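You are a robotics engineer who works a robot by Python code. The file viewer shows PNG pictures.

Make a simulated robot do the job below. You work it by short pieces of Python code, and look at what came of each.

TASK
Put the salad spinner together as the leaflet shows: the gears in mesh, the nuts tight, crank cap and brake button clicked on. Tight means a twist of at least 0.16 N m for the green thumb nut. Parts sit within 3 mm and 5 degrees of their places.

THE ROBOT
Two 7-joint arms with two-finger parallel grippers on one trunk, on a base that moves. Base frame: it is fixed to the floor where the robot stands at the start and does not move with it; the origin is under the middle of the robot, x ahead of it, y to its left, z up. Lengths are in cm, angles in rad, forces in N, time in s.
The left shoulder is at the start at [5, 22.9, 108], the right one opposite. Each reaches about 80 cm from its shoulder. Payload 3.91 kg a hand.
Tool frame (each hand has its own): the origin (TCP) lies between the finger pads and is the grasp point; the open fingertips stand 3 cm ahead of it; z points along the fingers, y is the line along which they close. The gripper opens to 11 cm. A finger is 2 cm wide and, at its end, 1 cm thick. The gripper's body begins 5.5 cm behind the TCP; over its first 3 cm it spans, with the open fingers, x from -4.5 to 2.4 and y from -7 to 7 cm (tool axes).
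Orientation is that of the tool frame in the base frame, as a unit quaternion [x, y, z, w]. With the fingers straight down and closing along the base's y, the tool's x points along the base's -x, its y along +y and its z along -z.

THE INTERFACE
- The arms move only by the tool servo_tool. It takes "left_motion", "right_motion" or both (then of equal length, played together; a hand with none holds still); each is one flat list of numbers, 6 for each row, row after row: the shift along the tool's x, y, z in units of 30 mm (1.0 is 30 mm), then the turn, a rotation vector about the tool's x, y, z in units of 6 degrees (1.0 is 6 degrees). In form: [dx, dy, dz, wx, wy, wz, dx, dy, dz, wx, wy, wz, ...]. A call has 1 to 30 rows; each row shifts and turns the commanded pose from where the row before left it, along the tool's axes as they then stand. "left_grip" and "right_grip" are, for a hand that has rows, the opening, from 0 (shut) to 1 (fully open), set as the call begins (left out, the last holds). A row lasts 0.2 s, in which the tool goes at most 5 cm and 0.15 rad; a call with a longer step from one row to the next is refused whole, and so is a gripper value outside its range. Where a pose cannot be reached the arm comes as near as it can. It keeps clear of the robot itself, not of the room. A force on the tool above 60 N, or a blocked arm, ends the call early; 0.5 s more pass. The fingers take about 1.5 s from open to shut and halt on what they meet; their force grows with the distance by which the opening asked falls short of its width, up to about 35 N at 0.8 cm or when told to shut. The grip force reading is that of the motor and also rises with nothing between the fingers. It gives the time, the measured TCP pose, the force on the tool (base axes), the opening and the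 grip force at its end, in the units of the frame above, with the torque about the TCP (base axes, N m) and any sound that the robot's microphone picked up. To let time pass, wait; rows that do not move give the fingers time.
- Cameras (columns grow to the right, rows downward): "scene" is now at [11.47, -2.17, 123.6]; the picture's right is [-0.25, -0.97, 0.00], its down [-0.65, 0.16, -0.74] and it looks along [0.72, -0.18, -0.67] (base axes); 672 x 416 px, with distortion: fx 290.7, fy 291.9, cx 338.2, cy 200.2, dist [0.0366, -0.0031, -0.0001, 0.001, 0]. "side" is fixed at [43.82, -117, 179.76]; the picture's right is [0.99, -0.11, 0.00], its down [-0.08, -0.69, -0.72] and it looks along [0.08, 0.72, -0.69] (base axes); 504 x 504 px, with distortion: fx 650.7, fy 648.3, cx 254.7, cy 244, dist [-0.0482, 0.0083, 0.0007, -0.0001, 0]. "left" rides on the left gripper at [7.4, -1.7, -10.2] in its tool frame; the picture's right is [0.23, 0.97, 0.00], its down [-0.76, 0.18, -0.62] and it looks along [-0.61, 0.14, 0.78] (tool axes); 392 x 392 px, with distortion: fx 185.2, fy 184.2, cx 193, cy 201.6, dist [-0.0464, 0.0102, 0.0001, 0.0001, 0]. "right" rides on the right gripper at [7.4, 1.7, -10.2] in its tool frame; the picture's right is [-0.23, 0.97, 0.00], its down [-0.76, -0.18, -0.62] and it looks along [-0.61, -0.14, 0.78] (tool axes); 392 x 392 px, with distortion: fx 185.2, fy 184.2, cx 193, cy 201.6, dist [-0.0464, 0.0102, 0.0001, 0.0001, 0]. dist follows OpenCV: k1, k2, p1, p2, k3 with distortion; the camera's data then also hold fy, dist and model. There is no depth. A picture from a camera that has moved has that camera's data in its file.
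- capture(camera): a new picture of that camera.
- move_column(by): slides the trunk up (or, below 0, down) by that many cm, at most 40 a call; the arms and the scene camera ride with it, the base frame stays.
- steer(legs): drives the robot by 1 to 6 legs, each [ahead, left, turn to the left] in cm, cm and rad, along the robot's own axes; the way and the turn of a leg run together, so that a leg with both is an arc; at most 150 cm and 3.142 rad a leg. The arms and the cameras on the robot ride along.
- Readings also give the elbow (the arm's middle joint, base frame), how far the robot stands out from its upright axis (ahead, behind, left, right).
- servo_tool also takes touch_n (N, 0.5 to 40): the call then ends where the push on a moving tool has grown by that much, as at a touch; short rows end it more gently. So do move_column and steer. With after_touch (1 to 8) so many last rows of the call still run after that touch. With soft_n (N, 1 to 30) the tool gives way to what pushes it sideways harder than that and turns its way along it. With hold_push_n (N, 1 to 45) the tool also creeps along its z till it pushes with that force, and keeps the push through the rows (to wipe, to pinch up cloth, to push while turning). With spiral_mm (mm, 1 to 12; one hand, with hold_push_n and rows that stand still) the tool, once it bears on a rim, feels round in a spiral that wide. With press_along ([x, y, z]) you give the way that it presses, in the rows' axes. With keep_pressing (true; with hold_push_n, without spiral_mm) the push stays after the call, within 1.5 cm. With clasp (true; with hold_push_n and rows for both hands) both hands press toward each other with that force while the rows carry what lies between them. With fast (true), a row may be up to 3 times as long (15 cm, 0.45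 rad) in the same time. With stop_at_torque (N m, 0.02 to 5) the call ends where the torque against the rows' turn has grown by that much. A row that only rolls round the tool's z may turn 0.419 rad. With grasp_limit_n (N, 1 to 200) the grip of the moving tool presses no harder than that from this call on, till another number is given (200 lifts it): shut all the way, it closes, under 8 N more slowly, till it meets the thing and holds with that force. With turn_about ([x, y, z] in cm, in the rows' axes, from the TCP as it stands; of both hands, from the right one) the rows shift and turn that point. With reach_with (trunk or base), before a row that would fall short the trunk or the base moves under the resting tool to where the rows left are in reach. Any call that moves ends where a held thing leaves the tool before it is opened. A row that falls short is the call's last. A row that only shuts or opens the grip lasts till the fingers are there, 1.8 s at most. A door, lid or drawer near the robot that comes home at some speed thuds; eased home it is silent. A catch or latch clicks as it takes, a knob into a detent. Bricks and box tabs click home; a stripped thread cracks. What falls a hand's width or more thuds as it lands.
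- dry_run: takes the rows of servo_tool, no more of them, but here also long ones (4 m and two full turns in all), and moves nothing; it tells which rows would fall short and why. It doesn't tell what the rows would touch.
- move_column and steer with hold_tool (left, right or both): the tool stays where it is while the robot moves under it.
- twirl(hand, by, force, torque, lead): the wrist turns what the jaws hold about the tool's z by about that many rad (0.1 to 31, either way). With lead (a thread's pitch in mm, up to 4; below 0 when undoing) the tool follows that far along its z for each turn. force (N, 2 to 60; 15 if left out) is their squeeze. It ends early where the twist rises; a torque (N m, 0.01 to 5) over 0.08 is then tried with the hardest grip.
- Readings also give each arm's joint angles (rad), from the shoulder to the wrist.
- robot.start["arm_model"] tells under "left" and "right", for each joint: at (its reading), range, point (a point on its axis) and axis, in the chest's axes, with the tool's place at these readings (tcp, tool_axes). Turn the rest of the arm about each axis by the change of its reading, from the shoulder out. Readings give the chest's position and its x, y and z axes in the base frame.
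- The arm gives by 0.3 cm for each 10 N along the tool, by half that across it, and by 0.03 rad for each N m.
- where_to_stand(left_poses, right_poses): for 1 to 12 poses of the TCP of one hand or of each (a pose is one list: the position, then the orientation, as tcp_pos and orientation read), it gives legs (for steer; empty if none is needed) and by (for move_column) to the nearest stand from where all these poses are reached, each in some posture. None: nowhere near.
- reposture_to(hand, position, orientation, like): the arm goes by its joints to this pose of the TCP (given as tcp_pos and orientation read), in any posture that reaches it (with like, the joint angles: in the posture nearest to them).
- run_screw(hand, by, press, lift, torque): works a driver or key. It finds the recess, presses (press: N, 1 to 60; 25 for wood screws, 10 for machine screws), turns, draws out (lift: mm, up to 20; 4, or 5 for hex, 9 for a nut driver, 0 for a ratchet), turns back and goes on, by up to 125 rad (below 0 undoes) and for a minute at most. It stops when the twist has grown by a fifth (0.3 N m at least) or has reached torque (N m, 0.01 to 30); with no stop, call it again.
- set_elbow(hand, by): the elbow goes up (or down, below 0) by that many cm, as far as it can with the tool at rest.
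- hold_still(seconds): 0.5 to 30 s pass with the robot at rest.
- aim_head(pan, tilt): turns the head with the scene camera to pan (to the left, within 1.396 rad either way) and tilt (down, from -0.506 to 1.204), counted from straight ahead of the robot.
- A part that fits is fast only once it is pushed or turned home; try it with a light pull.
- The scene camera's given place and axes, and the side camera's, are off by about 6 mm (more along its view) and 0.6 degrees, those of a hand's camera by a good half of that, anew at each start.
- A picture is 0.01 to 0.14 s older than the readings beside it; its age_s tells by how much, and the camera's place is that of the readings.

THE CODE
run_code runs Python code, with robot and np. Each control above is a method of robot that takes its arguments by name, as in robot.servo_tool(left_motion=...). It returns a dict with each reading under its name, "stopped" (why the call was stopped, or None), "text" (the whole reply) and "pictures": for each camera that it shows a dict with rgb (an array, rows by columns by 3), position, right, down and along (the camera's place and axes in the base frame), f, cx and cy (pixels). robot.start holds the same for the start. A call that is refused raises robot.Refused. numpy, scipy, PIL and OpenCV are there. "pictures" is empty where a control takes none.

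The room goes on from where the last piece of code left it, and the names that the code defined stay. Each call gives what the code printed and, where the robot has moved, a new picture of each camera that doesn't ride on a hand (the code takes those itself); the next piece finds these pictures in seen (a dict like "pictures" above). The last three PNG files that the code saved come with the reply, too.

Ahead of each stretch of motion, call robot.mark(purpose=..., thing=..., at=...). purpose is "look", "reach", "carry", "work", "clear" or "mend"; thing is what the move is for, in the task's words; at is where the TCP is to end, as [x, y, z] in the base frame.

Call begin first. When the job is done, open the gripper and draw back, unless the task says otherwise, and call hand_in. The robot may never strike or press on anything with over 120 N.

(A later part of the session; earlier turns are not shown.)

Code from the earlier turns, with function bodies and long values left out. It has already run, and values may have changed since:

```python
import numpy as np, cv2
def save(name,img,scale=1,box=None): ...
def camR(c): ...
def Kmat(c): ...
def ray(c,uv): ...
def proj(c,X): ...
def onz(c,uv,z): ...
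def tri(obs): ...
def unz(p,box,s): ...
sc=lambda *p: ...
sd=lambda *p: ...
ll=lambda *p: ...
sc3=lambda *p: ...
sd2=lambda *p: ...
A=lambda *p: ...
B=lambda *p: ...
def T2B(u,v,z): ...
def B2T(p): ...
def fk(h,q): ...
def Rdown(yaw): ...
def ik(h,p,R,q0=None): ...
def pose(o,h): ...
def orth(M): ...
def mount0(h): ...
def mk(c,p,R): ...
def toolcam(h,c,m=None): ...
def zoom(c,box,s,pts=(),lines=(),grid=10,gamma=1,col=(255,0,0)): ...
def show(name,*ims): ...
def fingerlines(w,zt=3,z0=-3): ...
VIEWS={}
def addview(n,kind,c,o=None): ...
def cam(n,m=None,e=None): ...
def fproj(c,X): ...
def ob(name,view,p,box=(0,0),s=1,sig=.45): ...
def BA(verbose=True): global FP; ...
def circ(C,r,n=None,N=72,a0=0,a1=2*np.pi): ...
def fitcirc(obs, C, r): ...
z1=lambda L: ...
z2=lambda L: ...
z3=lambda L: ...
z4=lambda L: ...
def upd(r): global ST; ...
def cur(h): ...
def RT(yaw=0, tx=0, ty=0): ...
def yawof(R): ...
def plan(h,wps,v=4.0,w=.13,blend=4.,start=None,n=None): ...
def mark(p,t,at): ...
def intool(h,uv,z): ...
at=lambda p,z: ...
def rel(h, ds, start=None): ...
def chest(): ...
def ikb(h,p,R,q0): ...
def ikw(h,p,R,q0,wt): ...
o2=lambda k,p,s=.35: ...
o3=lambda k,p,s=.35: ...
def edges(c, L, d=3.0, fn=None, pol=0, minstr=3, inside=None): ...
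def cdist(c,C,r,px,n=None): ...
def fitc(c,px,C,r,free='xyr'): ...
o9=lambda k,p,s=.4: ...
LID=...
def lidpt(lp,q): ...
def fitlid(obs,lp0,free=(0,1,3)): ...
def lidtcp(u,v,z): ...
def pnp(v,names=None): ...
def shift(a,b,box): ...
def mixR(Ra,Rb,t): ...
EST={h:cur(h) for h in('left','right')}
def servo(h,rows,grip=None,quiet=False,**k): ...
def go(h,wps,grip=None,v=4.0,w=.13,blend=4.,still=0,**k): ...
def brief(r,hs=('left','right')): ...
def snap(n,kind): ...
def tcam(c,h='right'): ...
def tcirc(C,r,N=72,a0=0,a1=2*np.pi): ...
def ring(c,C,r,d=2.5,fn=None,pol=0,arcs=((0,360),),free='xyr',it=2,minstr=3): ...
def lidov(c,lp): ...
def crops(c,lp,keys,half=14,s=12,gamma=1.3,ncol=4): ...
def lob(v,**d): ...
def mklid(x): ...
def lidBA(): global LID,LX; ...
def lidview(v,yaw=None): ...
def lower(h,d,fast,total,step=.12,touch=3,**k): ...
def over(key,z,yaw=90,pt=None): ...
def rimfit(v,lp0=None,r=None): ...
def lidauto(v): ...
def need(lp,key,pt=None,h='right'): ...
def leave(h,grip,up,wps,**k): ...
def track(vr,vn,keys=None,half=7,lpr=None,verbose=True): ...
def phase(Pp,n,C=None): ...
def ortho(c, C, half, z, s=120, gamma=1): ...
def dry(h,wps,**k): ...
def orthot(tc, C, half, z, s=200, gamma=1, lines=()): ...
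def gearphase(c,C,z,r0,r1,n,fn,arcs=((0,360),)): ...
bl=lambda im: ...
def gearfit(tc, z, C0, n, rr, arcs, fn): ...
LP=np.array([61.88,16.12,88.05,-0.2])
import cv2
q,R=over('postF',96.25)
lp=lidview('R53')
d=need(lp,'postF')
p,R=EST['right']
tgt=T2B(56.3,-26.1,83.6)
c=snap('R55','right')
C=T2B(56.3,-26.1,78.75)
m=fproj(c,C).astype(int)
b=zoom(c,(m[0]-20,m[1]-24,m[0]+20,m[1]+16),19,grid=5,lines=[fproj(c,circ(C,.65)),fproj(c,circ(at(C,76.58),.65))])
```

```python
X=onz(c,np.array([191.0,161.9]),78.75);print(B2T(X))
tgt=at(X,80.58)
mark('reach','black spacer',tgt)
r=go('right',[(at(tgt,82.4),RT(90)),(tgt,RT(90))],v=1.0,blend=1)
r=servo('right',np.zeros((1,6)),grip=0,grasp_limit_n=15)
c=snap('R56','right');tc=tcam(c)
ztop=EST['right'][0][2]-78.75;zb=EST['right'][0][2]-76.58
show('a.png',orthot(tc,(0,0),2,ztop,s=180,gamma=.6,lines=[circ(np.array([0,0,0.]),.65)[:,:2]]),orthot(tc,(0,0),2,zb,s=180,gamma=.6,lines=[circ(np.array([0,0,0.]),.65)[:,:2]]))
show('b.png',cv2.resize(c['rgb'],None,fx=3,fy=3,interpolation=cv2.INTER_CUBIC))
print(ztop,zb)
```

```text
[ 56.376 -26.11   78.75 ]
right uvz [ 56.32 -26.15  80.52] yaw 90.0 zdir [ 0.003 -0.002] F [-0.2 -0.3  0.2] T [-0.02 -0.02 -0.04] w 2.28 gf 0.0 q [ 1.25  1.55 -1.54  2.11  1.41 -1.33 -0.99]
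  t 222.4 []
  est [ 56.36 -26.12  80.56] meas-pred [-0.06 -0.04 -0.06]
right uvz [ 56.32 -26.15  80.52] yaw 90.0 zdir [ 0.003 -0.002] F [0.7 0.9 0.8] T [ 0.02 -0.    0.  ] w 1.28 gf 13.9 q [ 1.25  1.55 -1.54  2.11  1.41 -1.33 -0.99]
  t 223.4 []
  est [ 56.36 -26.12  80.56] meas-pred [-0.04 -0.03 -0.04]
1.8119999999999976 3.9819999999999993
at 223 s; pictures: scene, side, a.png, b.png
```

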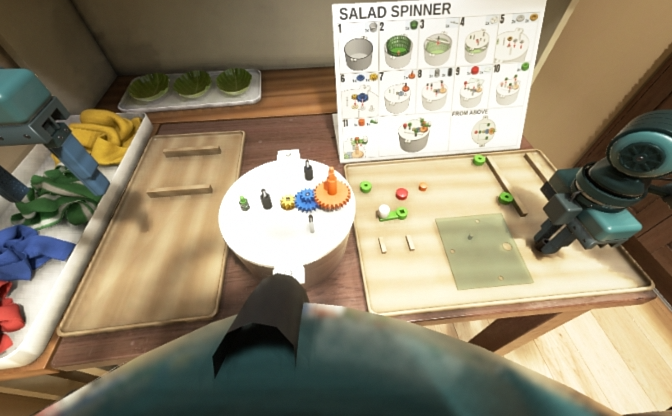

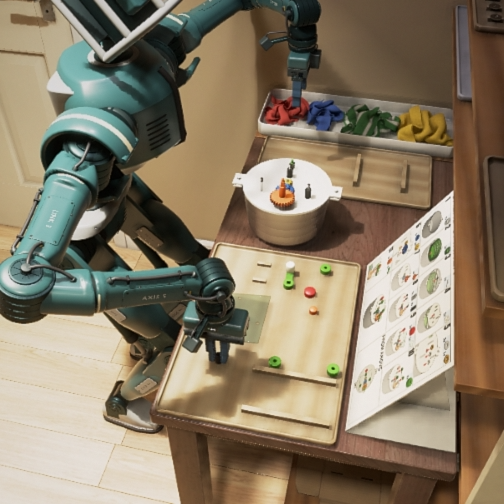

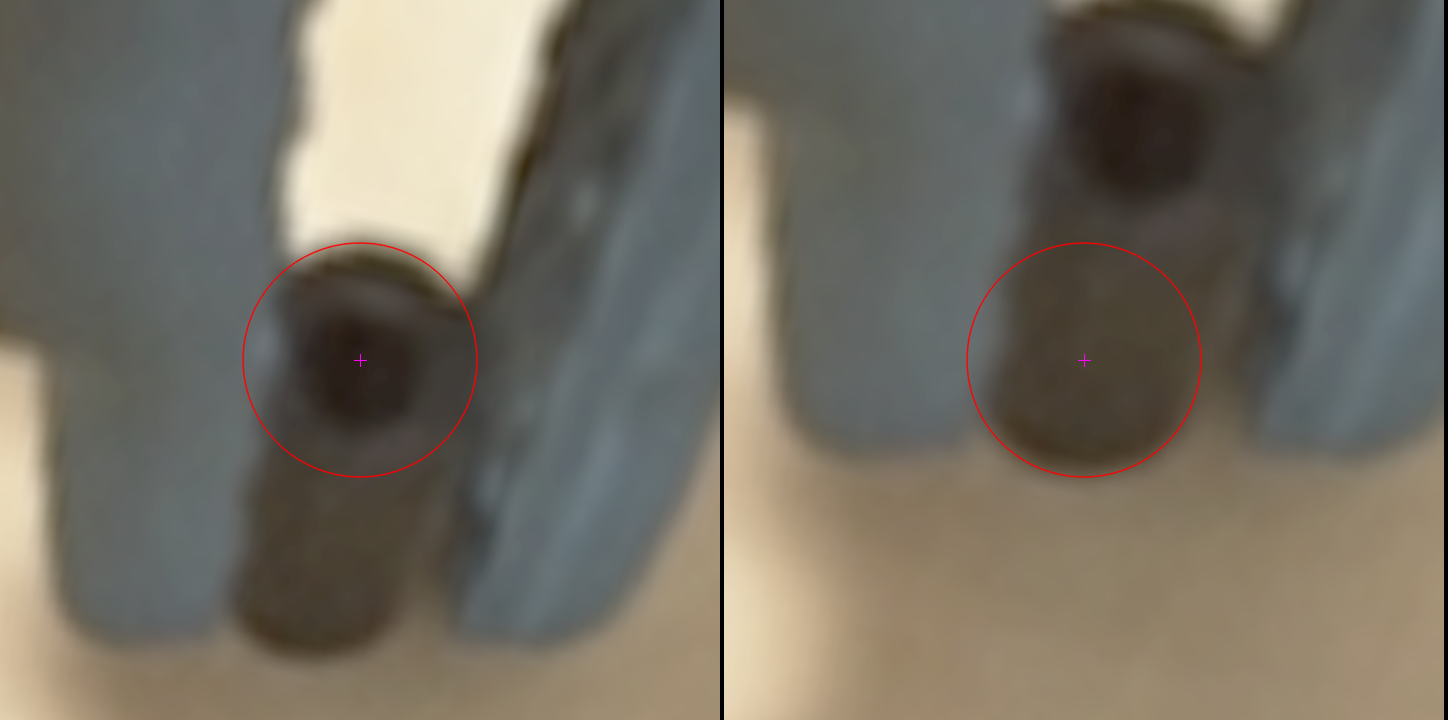

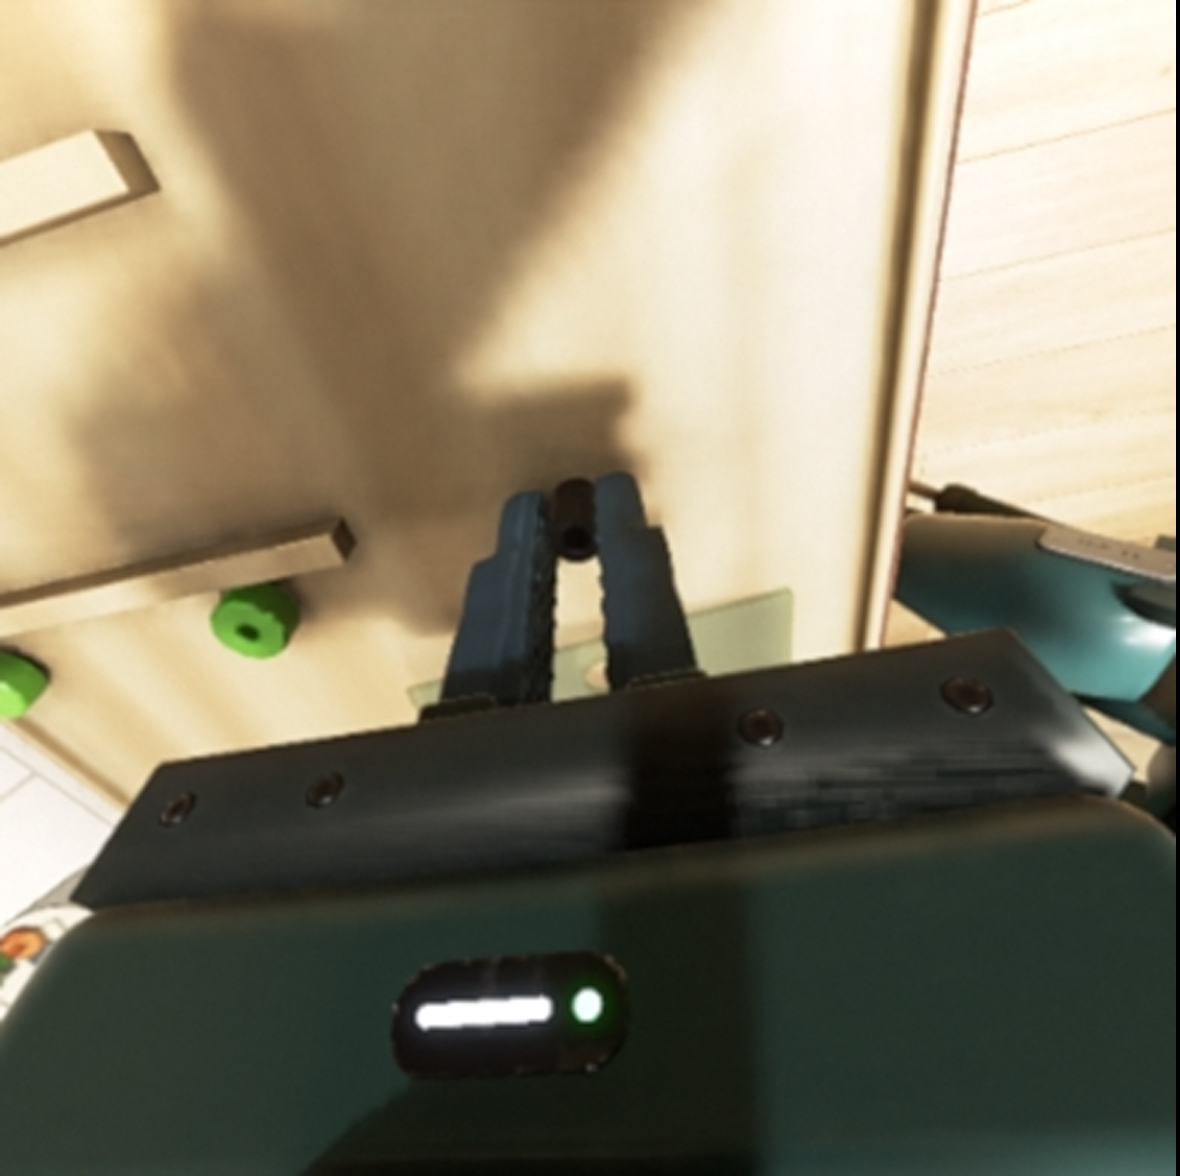

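```python
X=T2B(59.6,-14.9,77.3);L=[]
for n in VIEWS:
    cc=cam(n);d=X-cc['position']
    if d@cc['along']>0:
        m=fproj(cc,X);H,W=cc['rgb'].shape[:2]
        if 8<m[0]<W-8 and 8<m[1]<H-8 and (VIEWS[n]['kind'] not in('left','right') or m[1]<250-.12*m[0]):
            L.append((np.linalg.norm(d)/cc['f'],n,m))
L.sort(key=lambda x:x[0]);print([(n,round(s,3),m.round(0).tolist()) for s,n,m in L[:20]])
ims=[]
for s,n,m in L[:10]:
    hw=int(2.2/s);im=zoom(cam(n),(m[0]-hw,m[1]-hw,m[0]+hw,m[1]+hw),300/(2*hw),grid=0);im=cv2.resize(im,(300,300));cv2.putText(im,n,(5,20),0,.6,(255,0,0),2);ims.append(im)
show('a.png',np.vstack([np.hstack(ims[:5]),np.hstack(ims[5:10])]))
```

```text
[('R38', np.float64(0.085), [305.0, 64.0]), ('R37', np.float64(0.093), [293.0, 58.0]), ('R3', np.float64(0.129), [355.0, 119.0]), ('R2', np.float64(0.15), [325.0, 107.0]), ('S17', np.float64(0.199), [471.0, 235.0]), ('S18', np.float64(0.199), [471.0, 235.0]), ('S5', np.float64(0.199), [471.0, 235.0]), ('S6', np.float64(0.199), [471.0, 235.0]), ('S15', np.float64(0.199), [471.0, 235.0]), ('S16', np.float64(0.199), [471.0, 235.0]), ('S9', np.float64(0.199), [471.0, 235.0]), ('S8', np.float64(0.199), [471.0, 235.0]), ('S11', np.float64(0.199), [471.0, 235.0]), ('S12', np.float64(0.199), [471.0, 235.0]), ('S10', np.float64(0.199), [471.0, 235.0]), ('S7', np.float64(0.199), [471.0, 235.0]), ('S13', np.float64(0.199), [471.0, 235.0]), ('S1', np.float64(0.199), [471.0, 236.0]), ('S3', np.float64(0.2), [470.0, 236.0]), ('S2', np.float64(0.2), [470.0, 237.0])]
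at 223 s; pictures: a.png
```

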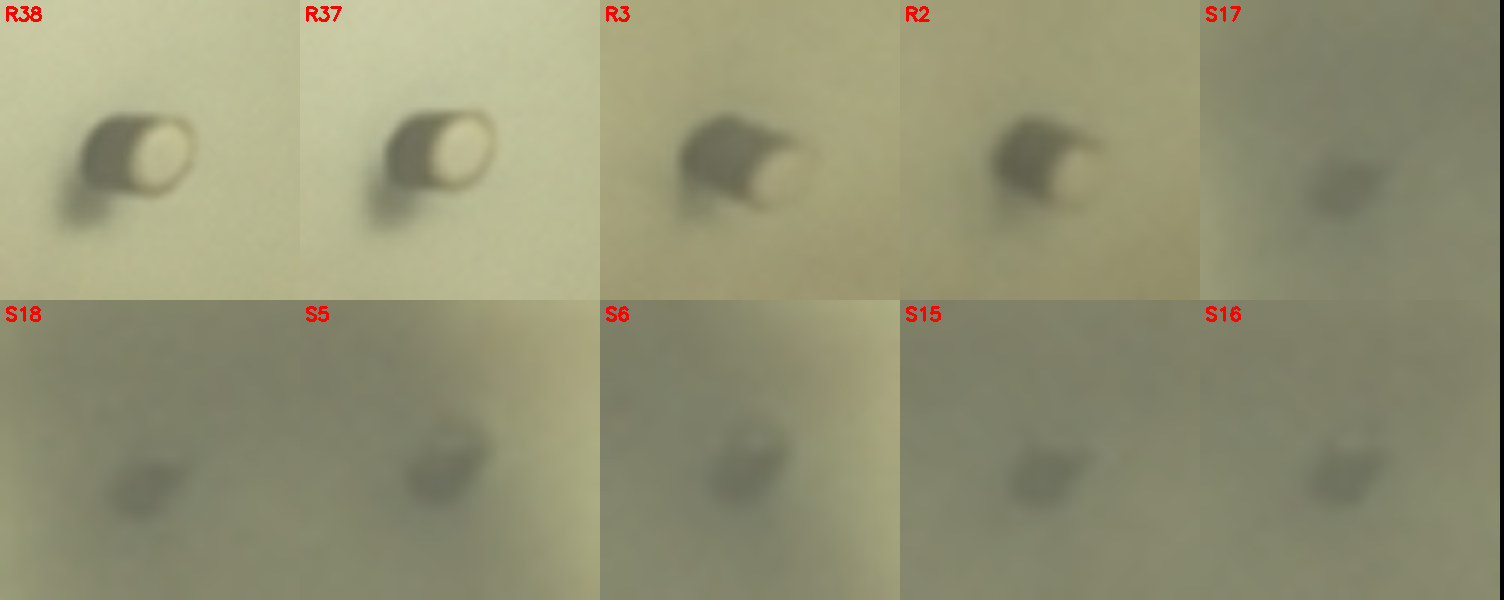

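```python
show('a.png',cv2.resize(cam('R37')['rgb'],None,fx=2,fy=2,interpolation=cv2.INTER_CUBIC),cv2.resize(cam('R2')['rgb'],None,fx=2,fy=2,interpolation=cv2.INTER_CUBIC))
names=[n for n in VIEWS if VIEWS[n]['kind'] in('left','right')]
ims=[]
for n in names:
    im=cv2.resize(cam(n)['rgb'],(130,130),interpolation=cv2.INTER_AREA).copy();cv2.putText(im,n,(3,125),0,.5,(255,0,0),2);ims.append(im)
while len(ims)%12: ims.append(0*ims[0])
show('b.png',np.vstack([np.hstack(ims[i:i+12]) for i in range(0,len(ims),12)]))
```

```text
at 223 s; pictures: a.png, b.png
```

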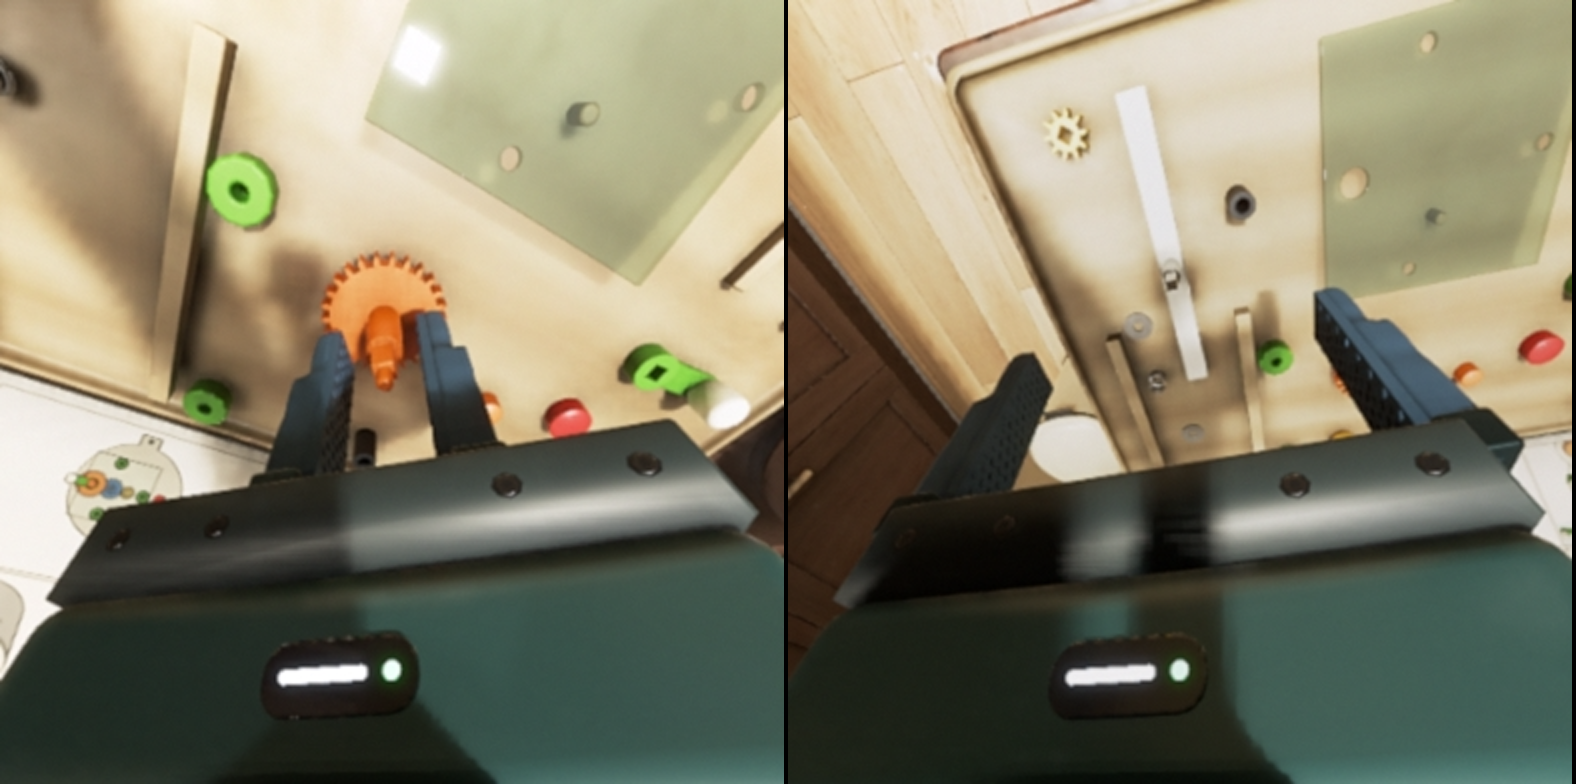

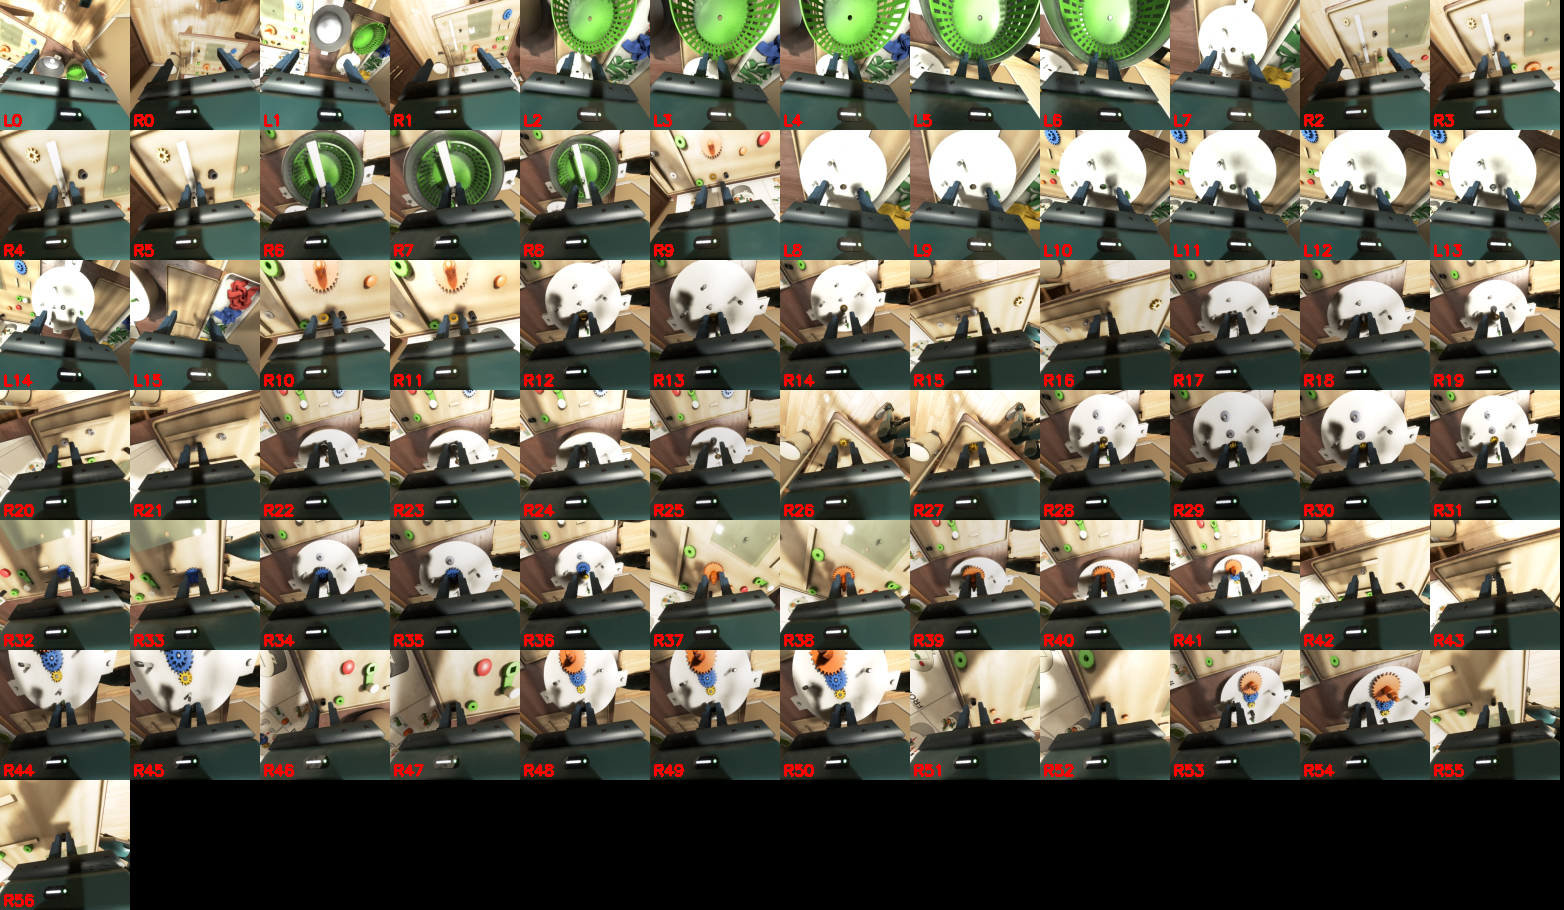

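```python
a=zoom(cam('R37'),(25,210,100,280),11,grid=0)
b=zoom(cam('R38'),(15,215,100,290),10,grid=0)
show('a.png',a,b)
c=cam('S18')
s=robot.capture(camera='scene')['pictures']['scene']
show('b.png',zoom(s,(450,58,535,112),9,grid=0),zoom(s,(460,108,520,155),11,grid=0))
show('c.png',zoom(cam('R51'),(80,180,160,255),10,grid=0),zoom(cam('L1'),(0,0,170,200),4,grid=0))
```

```text
at 223 s; pictures: a.png, b.png, c.png
```

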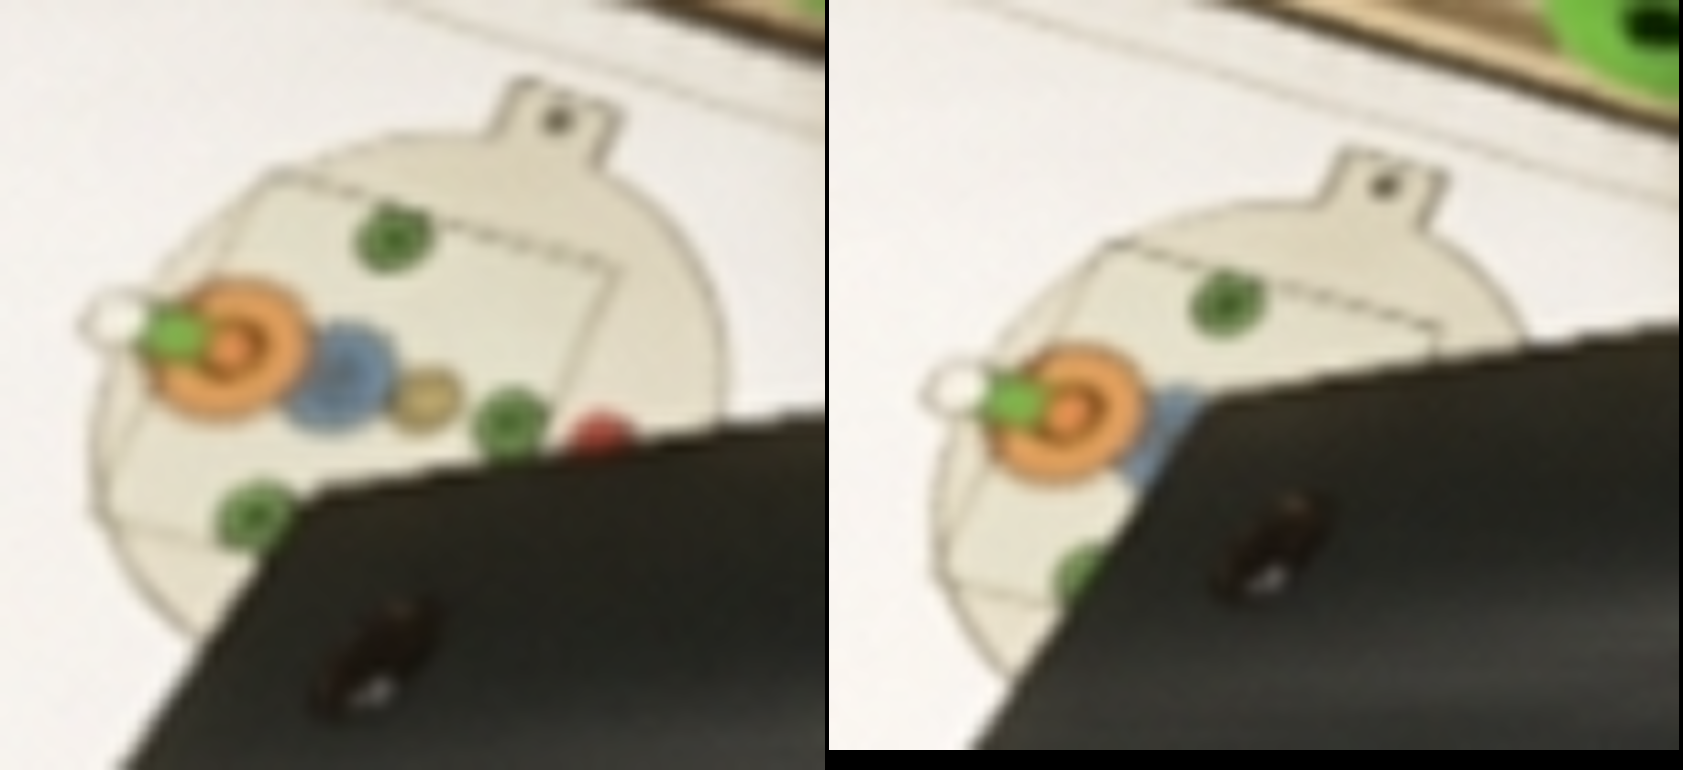

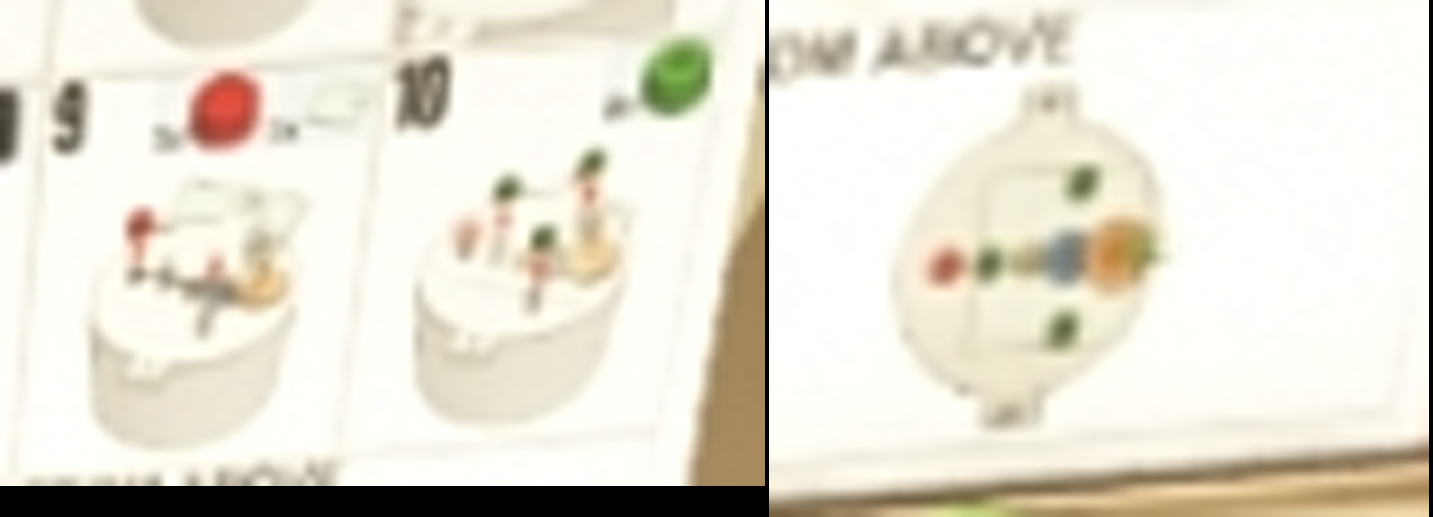

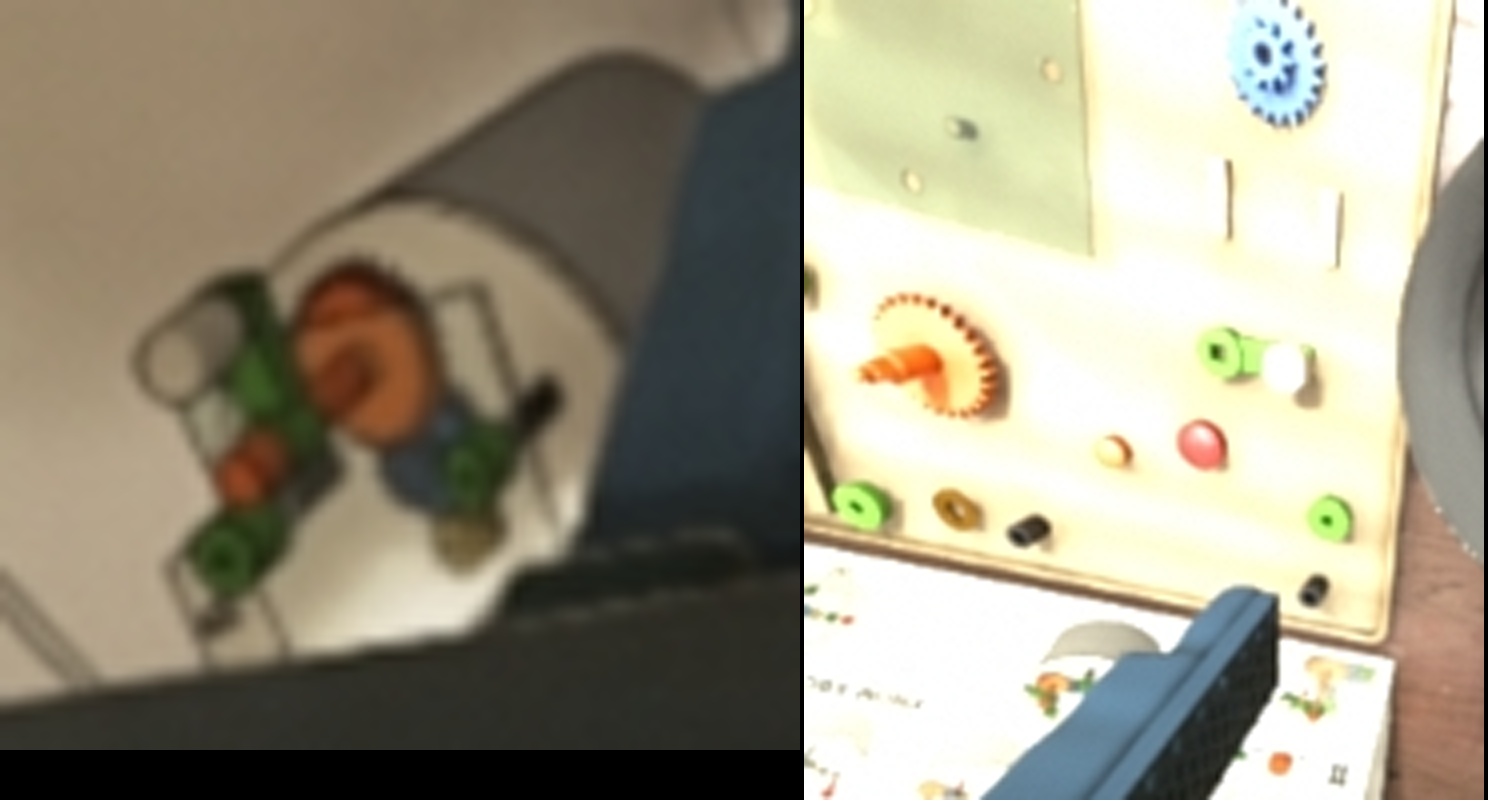

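```python
part_t=np.array([0.0,-.02,3.98])
q,R=over('postN',96.25)
mark('carry','black spacer',at(q,92.05))
p=EST['right'][0]
r=go('right',[(at(p,86),R),(T2B(56.5,0,98),R),(at(q,98.2),R),(q,R)],v=4.0,blend=4)
c=snap('R57','right')
show('a.png',cv2.resize(c['rgb'],None,fx=2,fy=2,interpolation=cv2.INTER_CUBIC),zoom(c,(160,125,225,190),12,grid=5,pts=[fproj(c,lidpt(LP,k)) for k in('postN','postNtip')]))
show('b.png',crops(c,LP,['postN','pinB','postF','postL']))
print({k:fproj(c,lidpt(LP,k)).round(1) for k in LID})
```

```text
right uvz [56.6  13.   96.32] yaw 89.9 zdir [-0.004  0.001] F [ 0.  -0.4  0.3] T [ 0.02 -0.02 -0.03] w 1.27 gf 14.6 q [ 1.71  0.3  -1.45  1.96  1.76 -1.66  0.11]
  t 226.7 []
  est [56.64 12.91 96.27] meas-pred [-0.06  0.13  0.07]
{'hole': array([154.3, 181.8]), 'pinB': array([144.7, 159.3]), 'pinBtip': array([141. , 167.9]), 'pinO': array([130.5, 126.2]), 'pinOtip': array([125.7, 132.1]), 'postL': array([162.7, 201.3]), 'postLtip': array([159. , 221.3]), 'postN': array([191.1, 146. ]), 'postNtip': array([191.2, 162. ]), 'postF': array([100. , 167.1]), 'postFtip': array([ 85.9, 185.1]), 'brake': array([170.3, 218.8]), 'braketip': array([168.8, 231.7]), 'lugN': array([250. , 162.3]), 'lugF': array([ 72.7, 199. ])}
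at 227 s; pictures: scene, side, a.png, b.png
```

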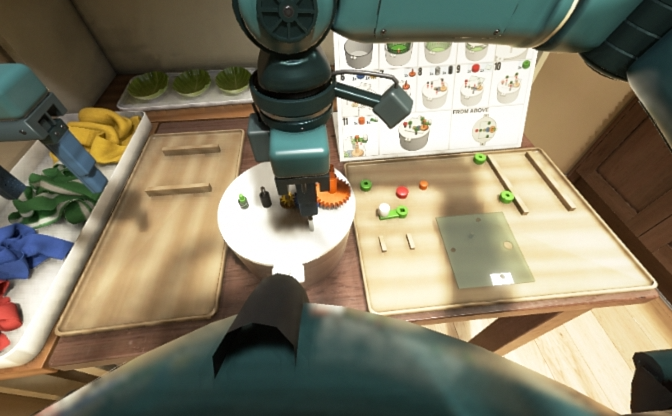

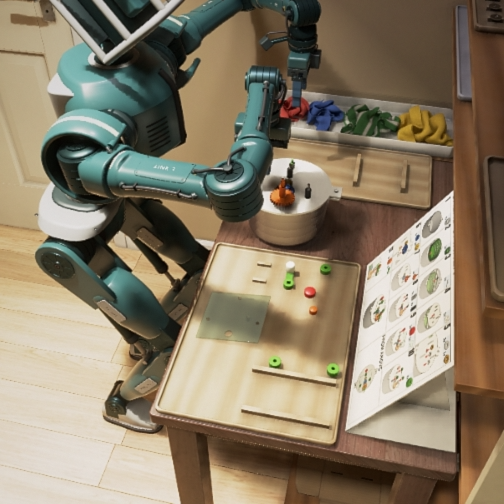

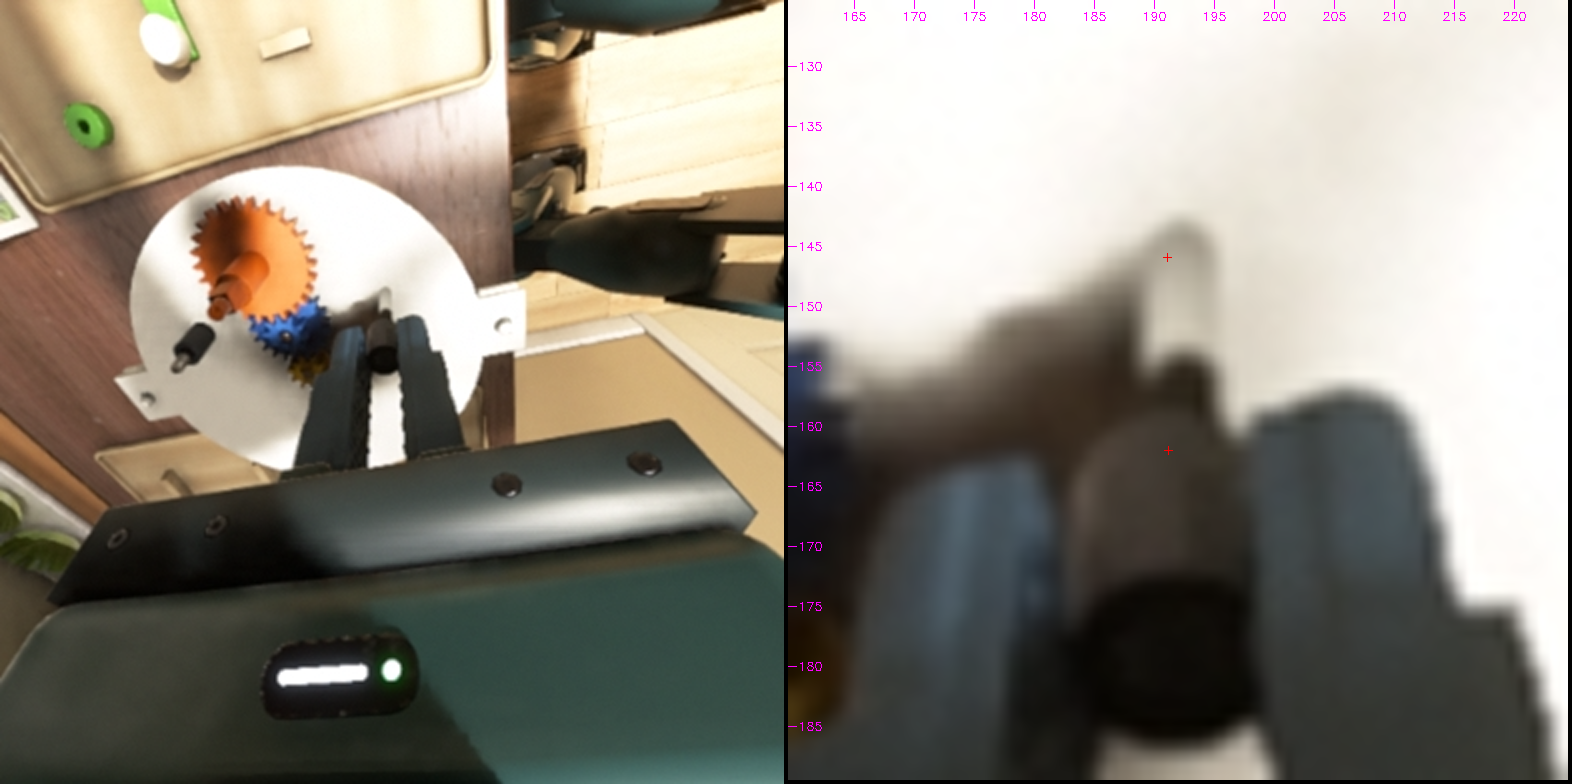

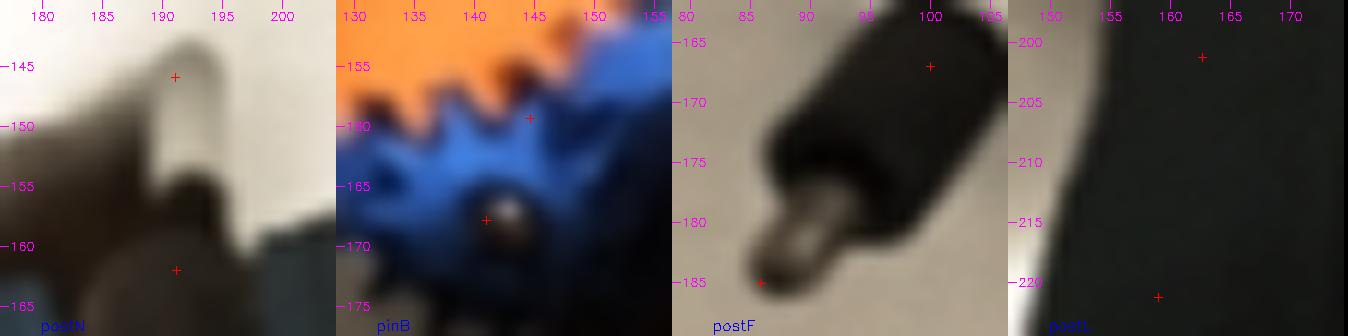

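```python
lob('R57',postFtip=(87.3,184.0),pinBtip=(142.5,167.8),postN=(192.3,145.7))
lp=lidview('R57');d=need(lp,'postN')
X=onz(c,np.array([192.3,145.7]),88.05);p,R=EST['right'];d2=B2T(X-(p+R@part_t));print(d2)
d=(d+d2)/2
r=lower('right',(d[0],d[1]),.5,4.5,step=.2,touch=3.5)
c=snap('R58','right')
show('a.png',cv2.resize(c['rgb'],None,fx=2,fy=2,interpolation=cv2.INTER_CUBIC),zoom(c,(160,135,225,200),12,grid=5,pts=[fproj(c,lidpt(LP,k)) for k in('postN','postNtip')]))
```

```text
R57 lid [61.781 16.14  87.959 -0.604] err 0.17
part [56.66 12.91 92.29] need [-0.099  0.017 -4.332]
[-0.105 -0.039 -4.241]
right uvz [56.67 12.88 92.16] yaw 90.1 zdir [-0.004  0.001] F [-0.2 -0.6 -0.3] T [-0.    0.03 -0.01] w 1.27 gf 14.4 q [ 1.64  0.31 -1.52  2.    1.66 -1.61  0.12]
  t 231.8 ["stopped in row 22 (right hand): the force on the tool changed by as much as was asked; the commanded pose now lies on the row's line, as far along as the tool got"]
  est [56.67 12.88 92.16] meas-pred [ 0.13 -0.02  0.39]
  went down 4.11
at 232 s; pictures: scene, side, a.png
```

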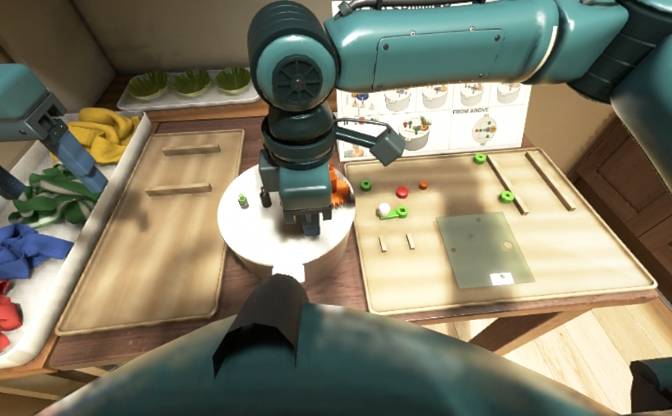

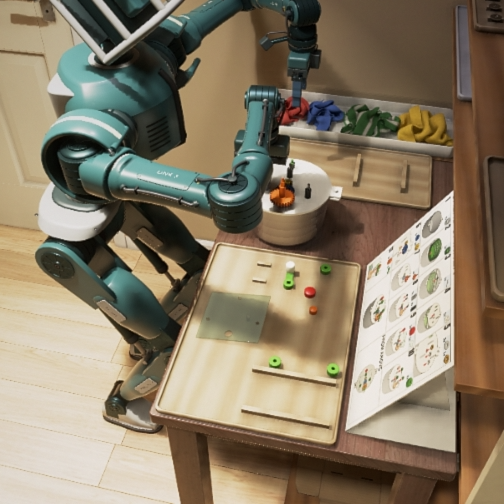

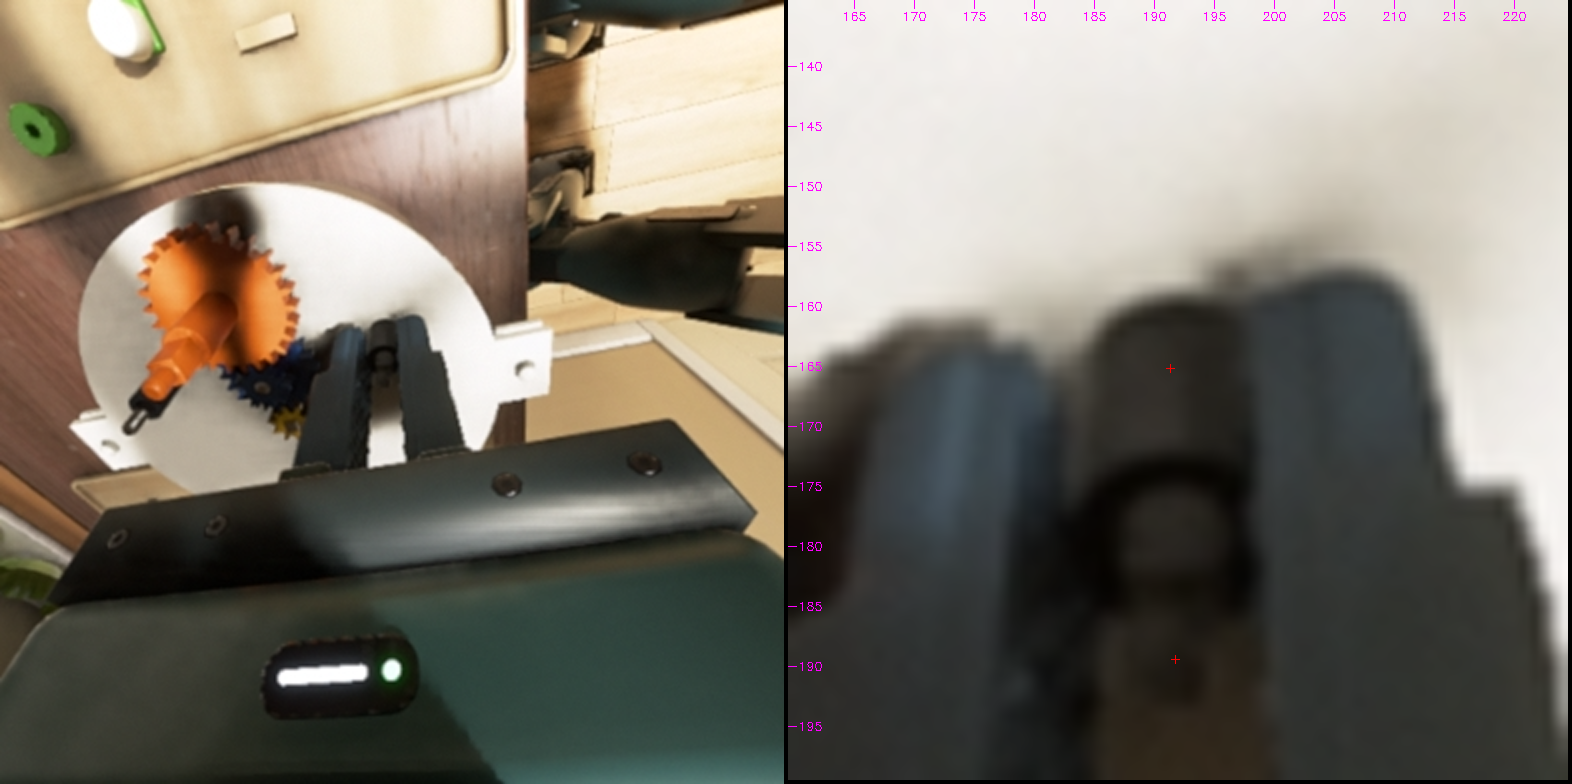

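```python
def best(X,nmax=8,kinds=('left','right')):
    L=[]
    for n in VIEWS:
        if VIEWS[n]['kind'] not in kinds: continue
        cc=cam(n);d=X-cc['position']
        if d@cc['along']>0:
            m=fproj(cc,X);H,W=cc['rgb'].shape[:2]
            if 8<m[0]<W-8 and 8<m[1]<250-.12*m[0]-8 and not(140<m[0]<235 and m[1]>160): L.append((np.linalg.norm(d)/cc['f'],n,m))
    L.sort(key=lambda x:x[0]);return L[:nmax]
def sheet(X,rad,z0,names,half=2.0,S=380):
    ims=[]
    for n in names:
        cc=cam(n);m=fproj(cc,X);hw=int(half*cc['f']/((X-cc['position'])@cc['along']))+2
        im=zoom(cc,(m[0]-hw,m[1]-hw,m[0]+hw,m[1]+hw),S/(2*hw),grid=5,lines=[fproj(cc,circ(X,rad)),fproj(cc,circ(at(X,z0),rad))],col=(0,0,255));im=cv2.resize(im,(S,S));cv2.putText(im,n,(5,S-8),0,.6,(255,0,0),2);ims.append(im)
    while len(ims)%4: ims.append(0*ims[0])
    return np.vstack([np.hstack(ims[i:i+4]) for i in range(0,len(ims),4)])
X=T2B(70.85,-5.23,77.5);L=best(X);print([(n,round(s,3)) for s,n,m in L])
show('a.png',sheet(X,1.2,76.58,[n for s,n,m in L]))
X=T2B(72.3,-10,77.4);L=best(X);print([(n,round(s,3)) for s,n,m in L])
show('b.png',sheet(X,.8,76.58,[n for s,n,m in L],half=1.6))
```

```text
[('R47', np.float64(0.076)), ('R46', np.float64(0.091)), ('R9', np.float64(0.124)), ('R32', np.float64(0.13)), ('R41', np.float64(0.184)), ('L13', np.float64(0.189)), ('L12', np.float64(0.192)), ('L11', np.float64(0.193))]
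[('R10', np.float64(0.08)), ('R11', np.float64(0.08)), ('R52', np.float64(0.1)), ('R51', np.float64(0.112)), ('R9', np.float64(0.114)), ('R37', np.float64(0.116)), ('R2', np.float64(0.194)), ('L10', np.float64(0.217))]
at 232 s; pictures: a.png, b.png
```

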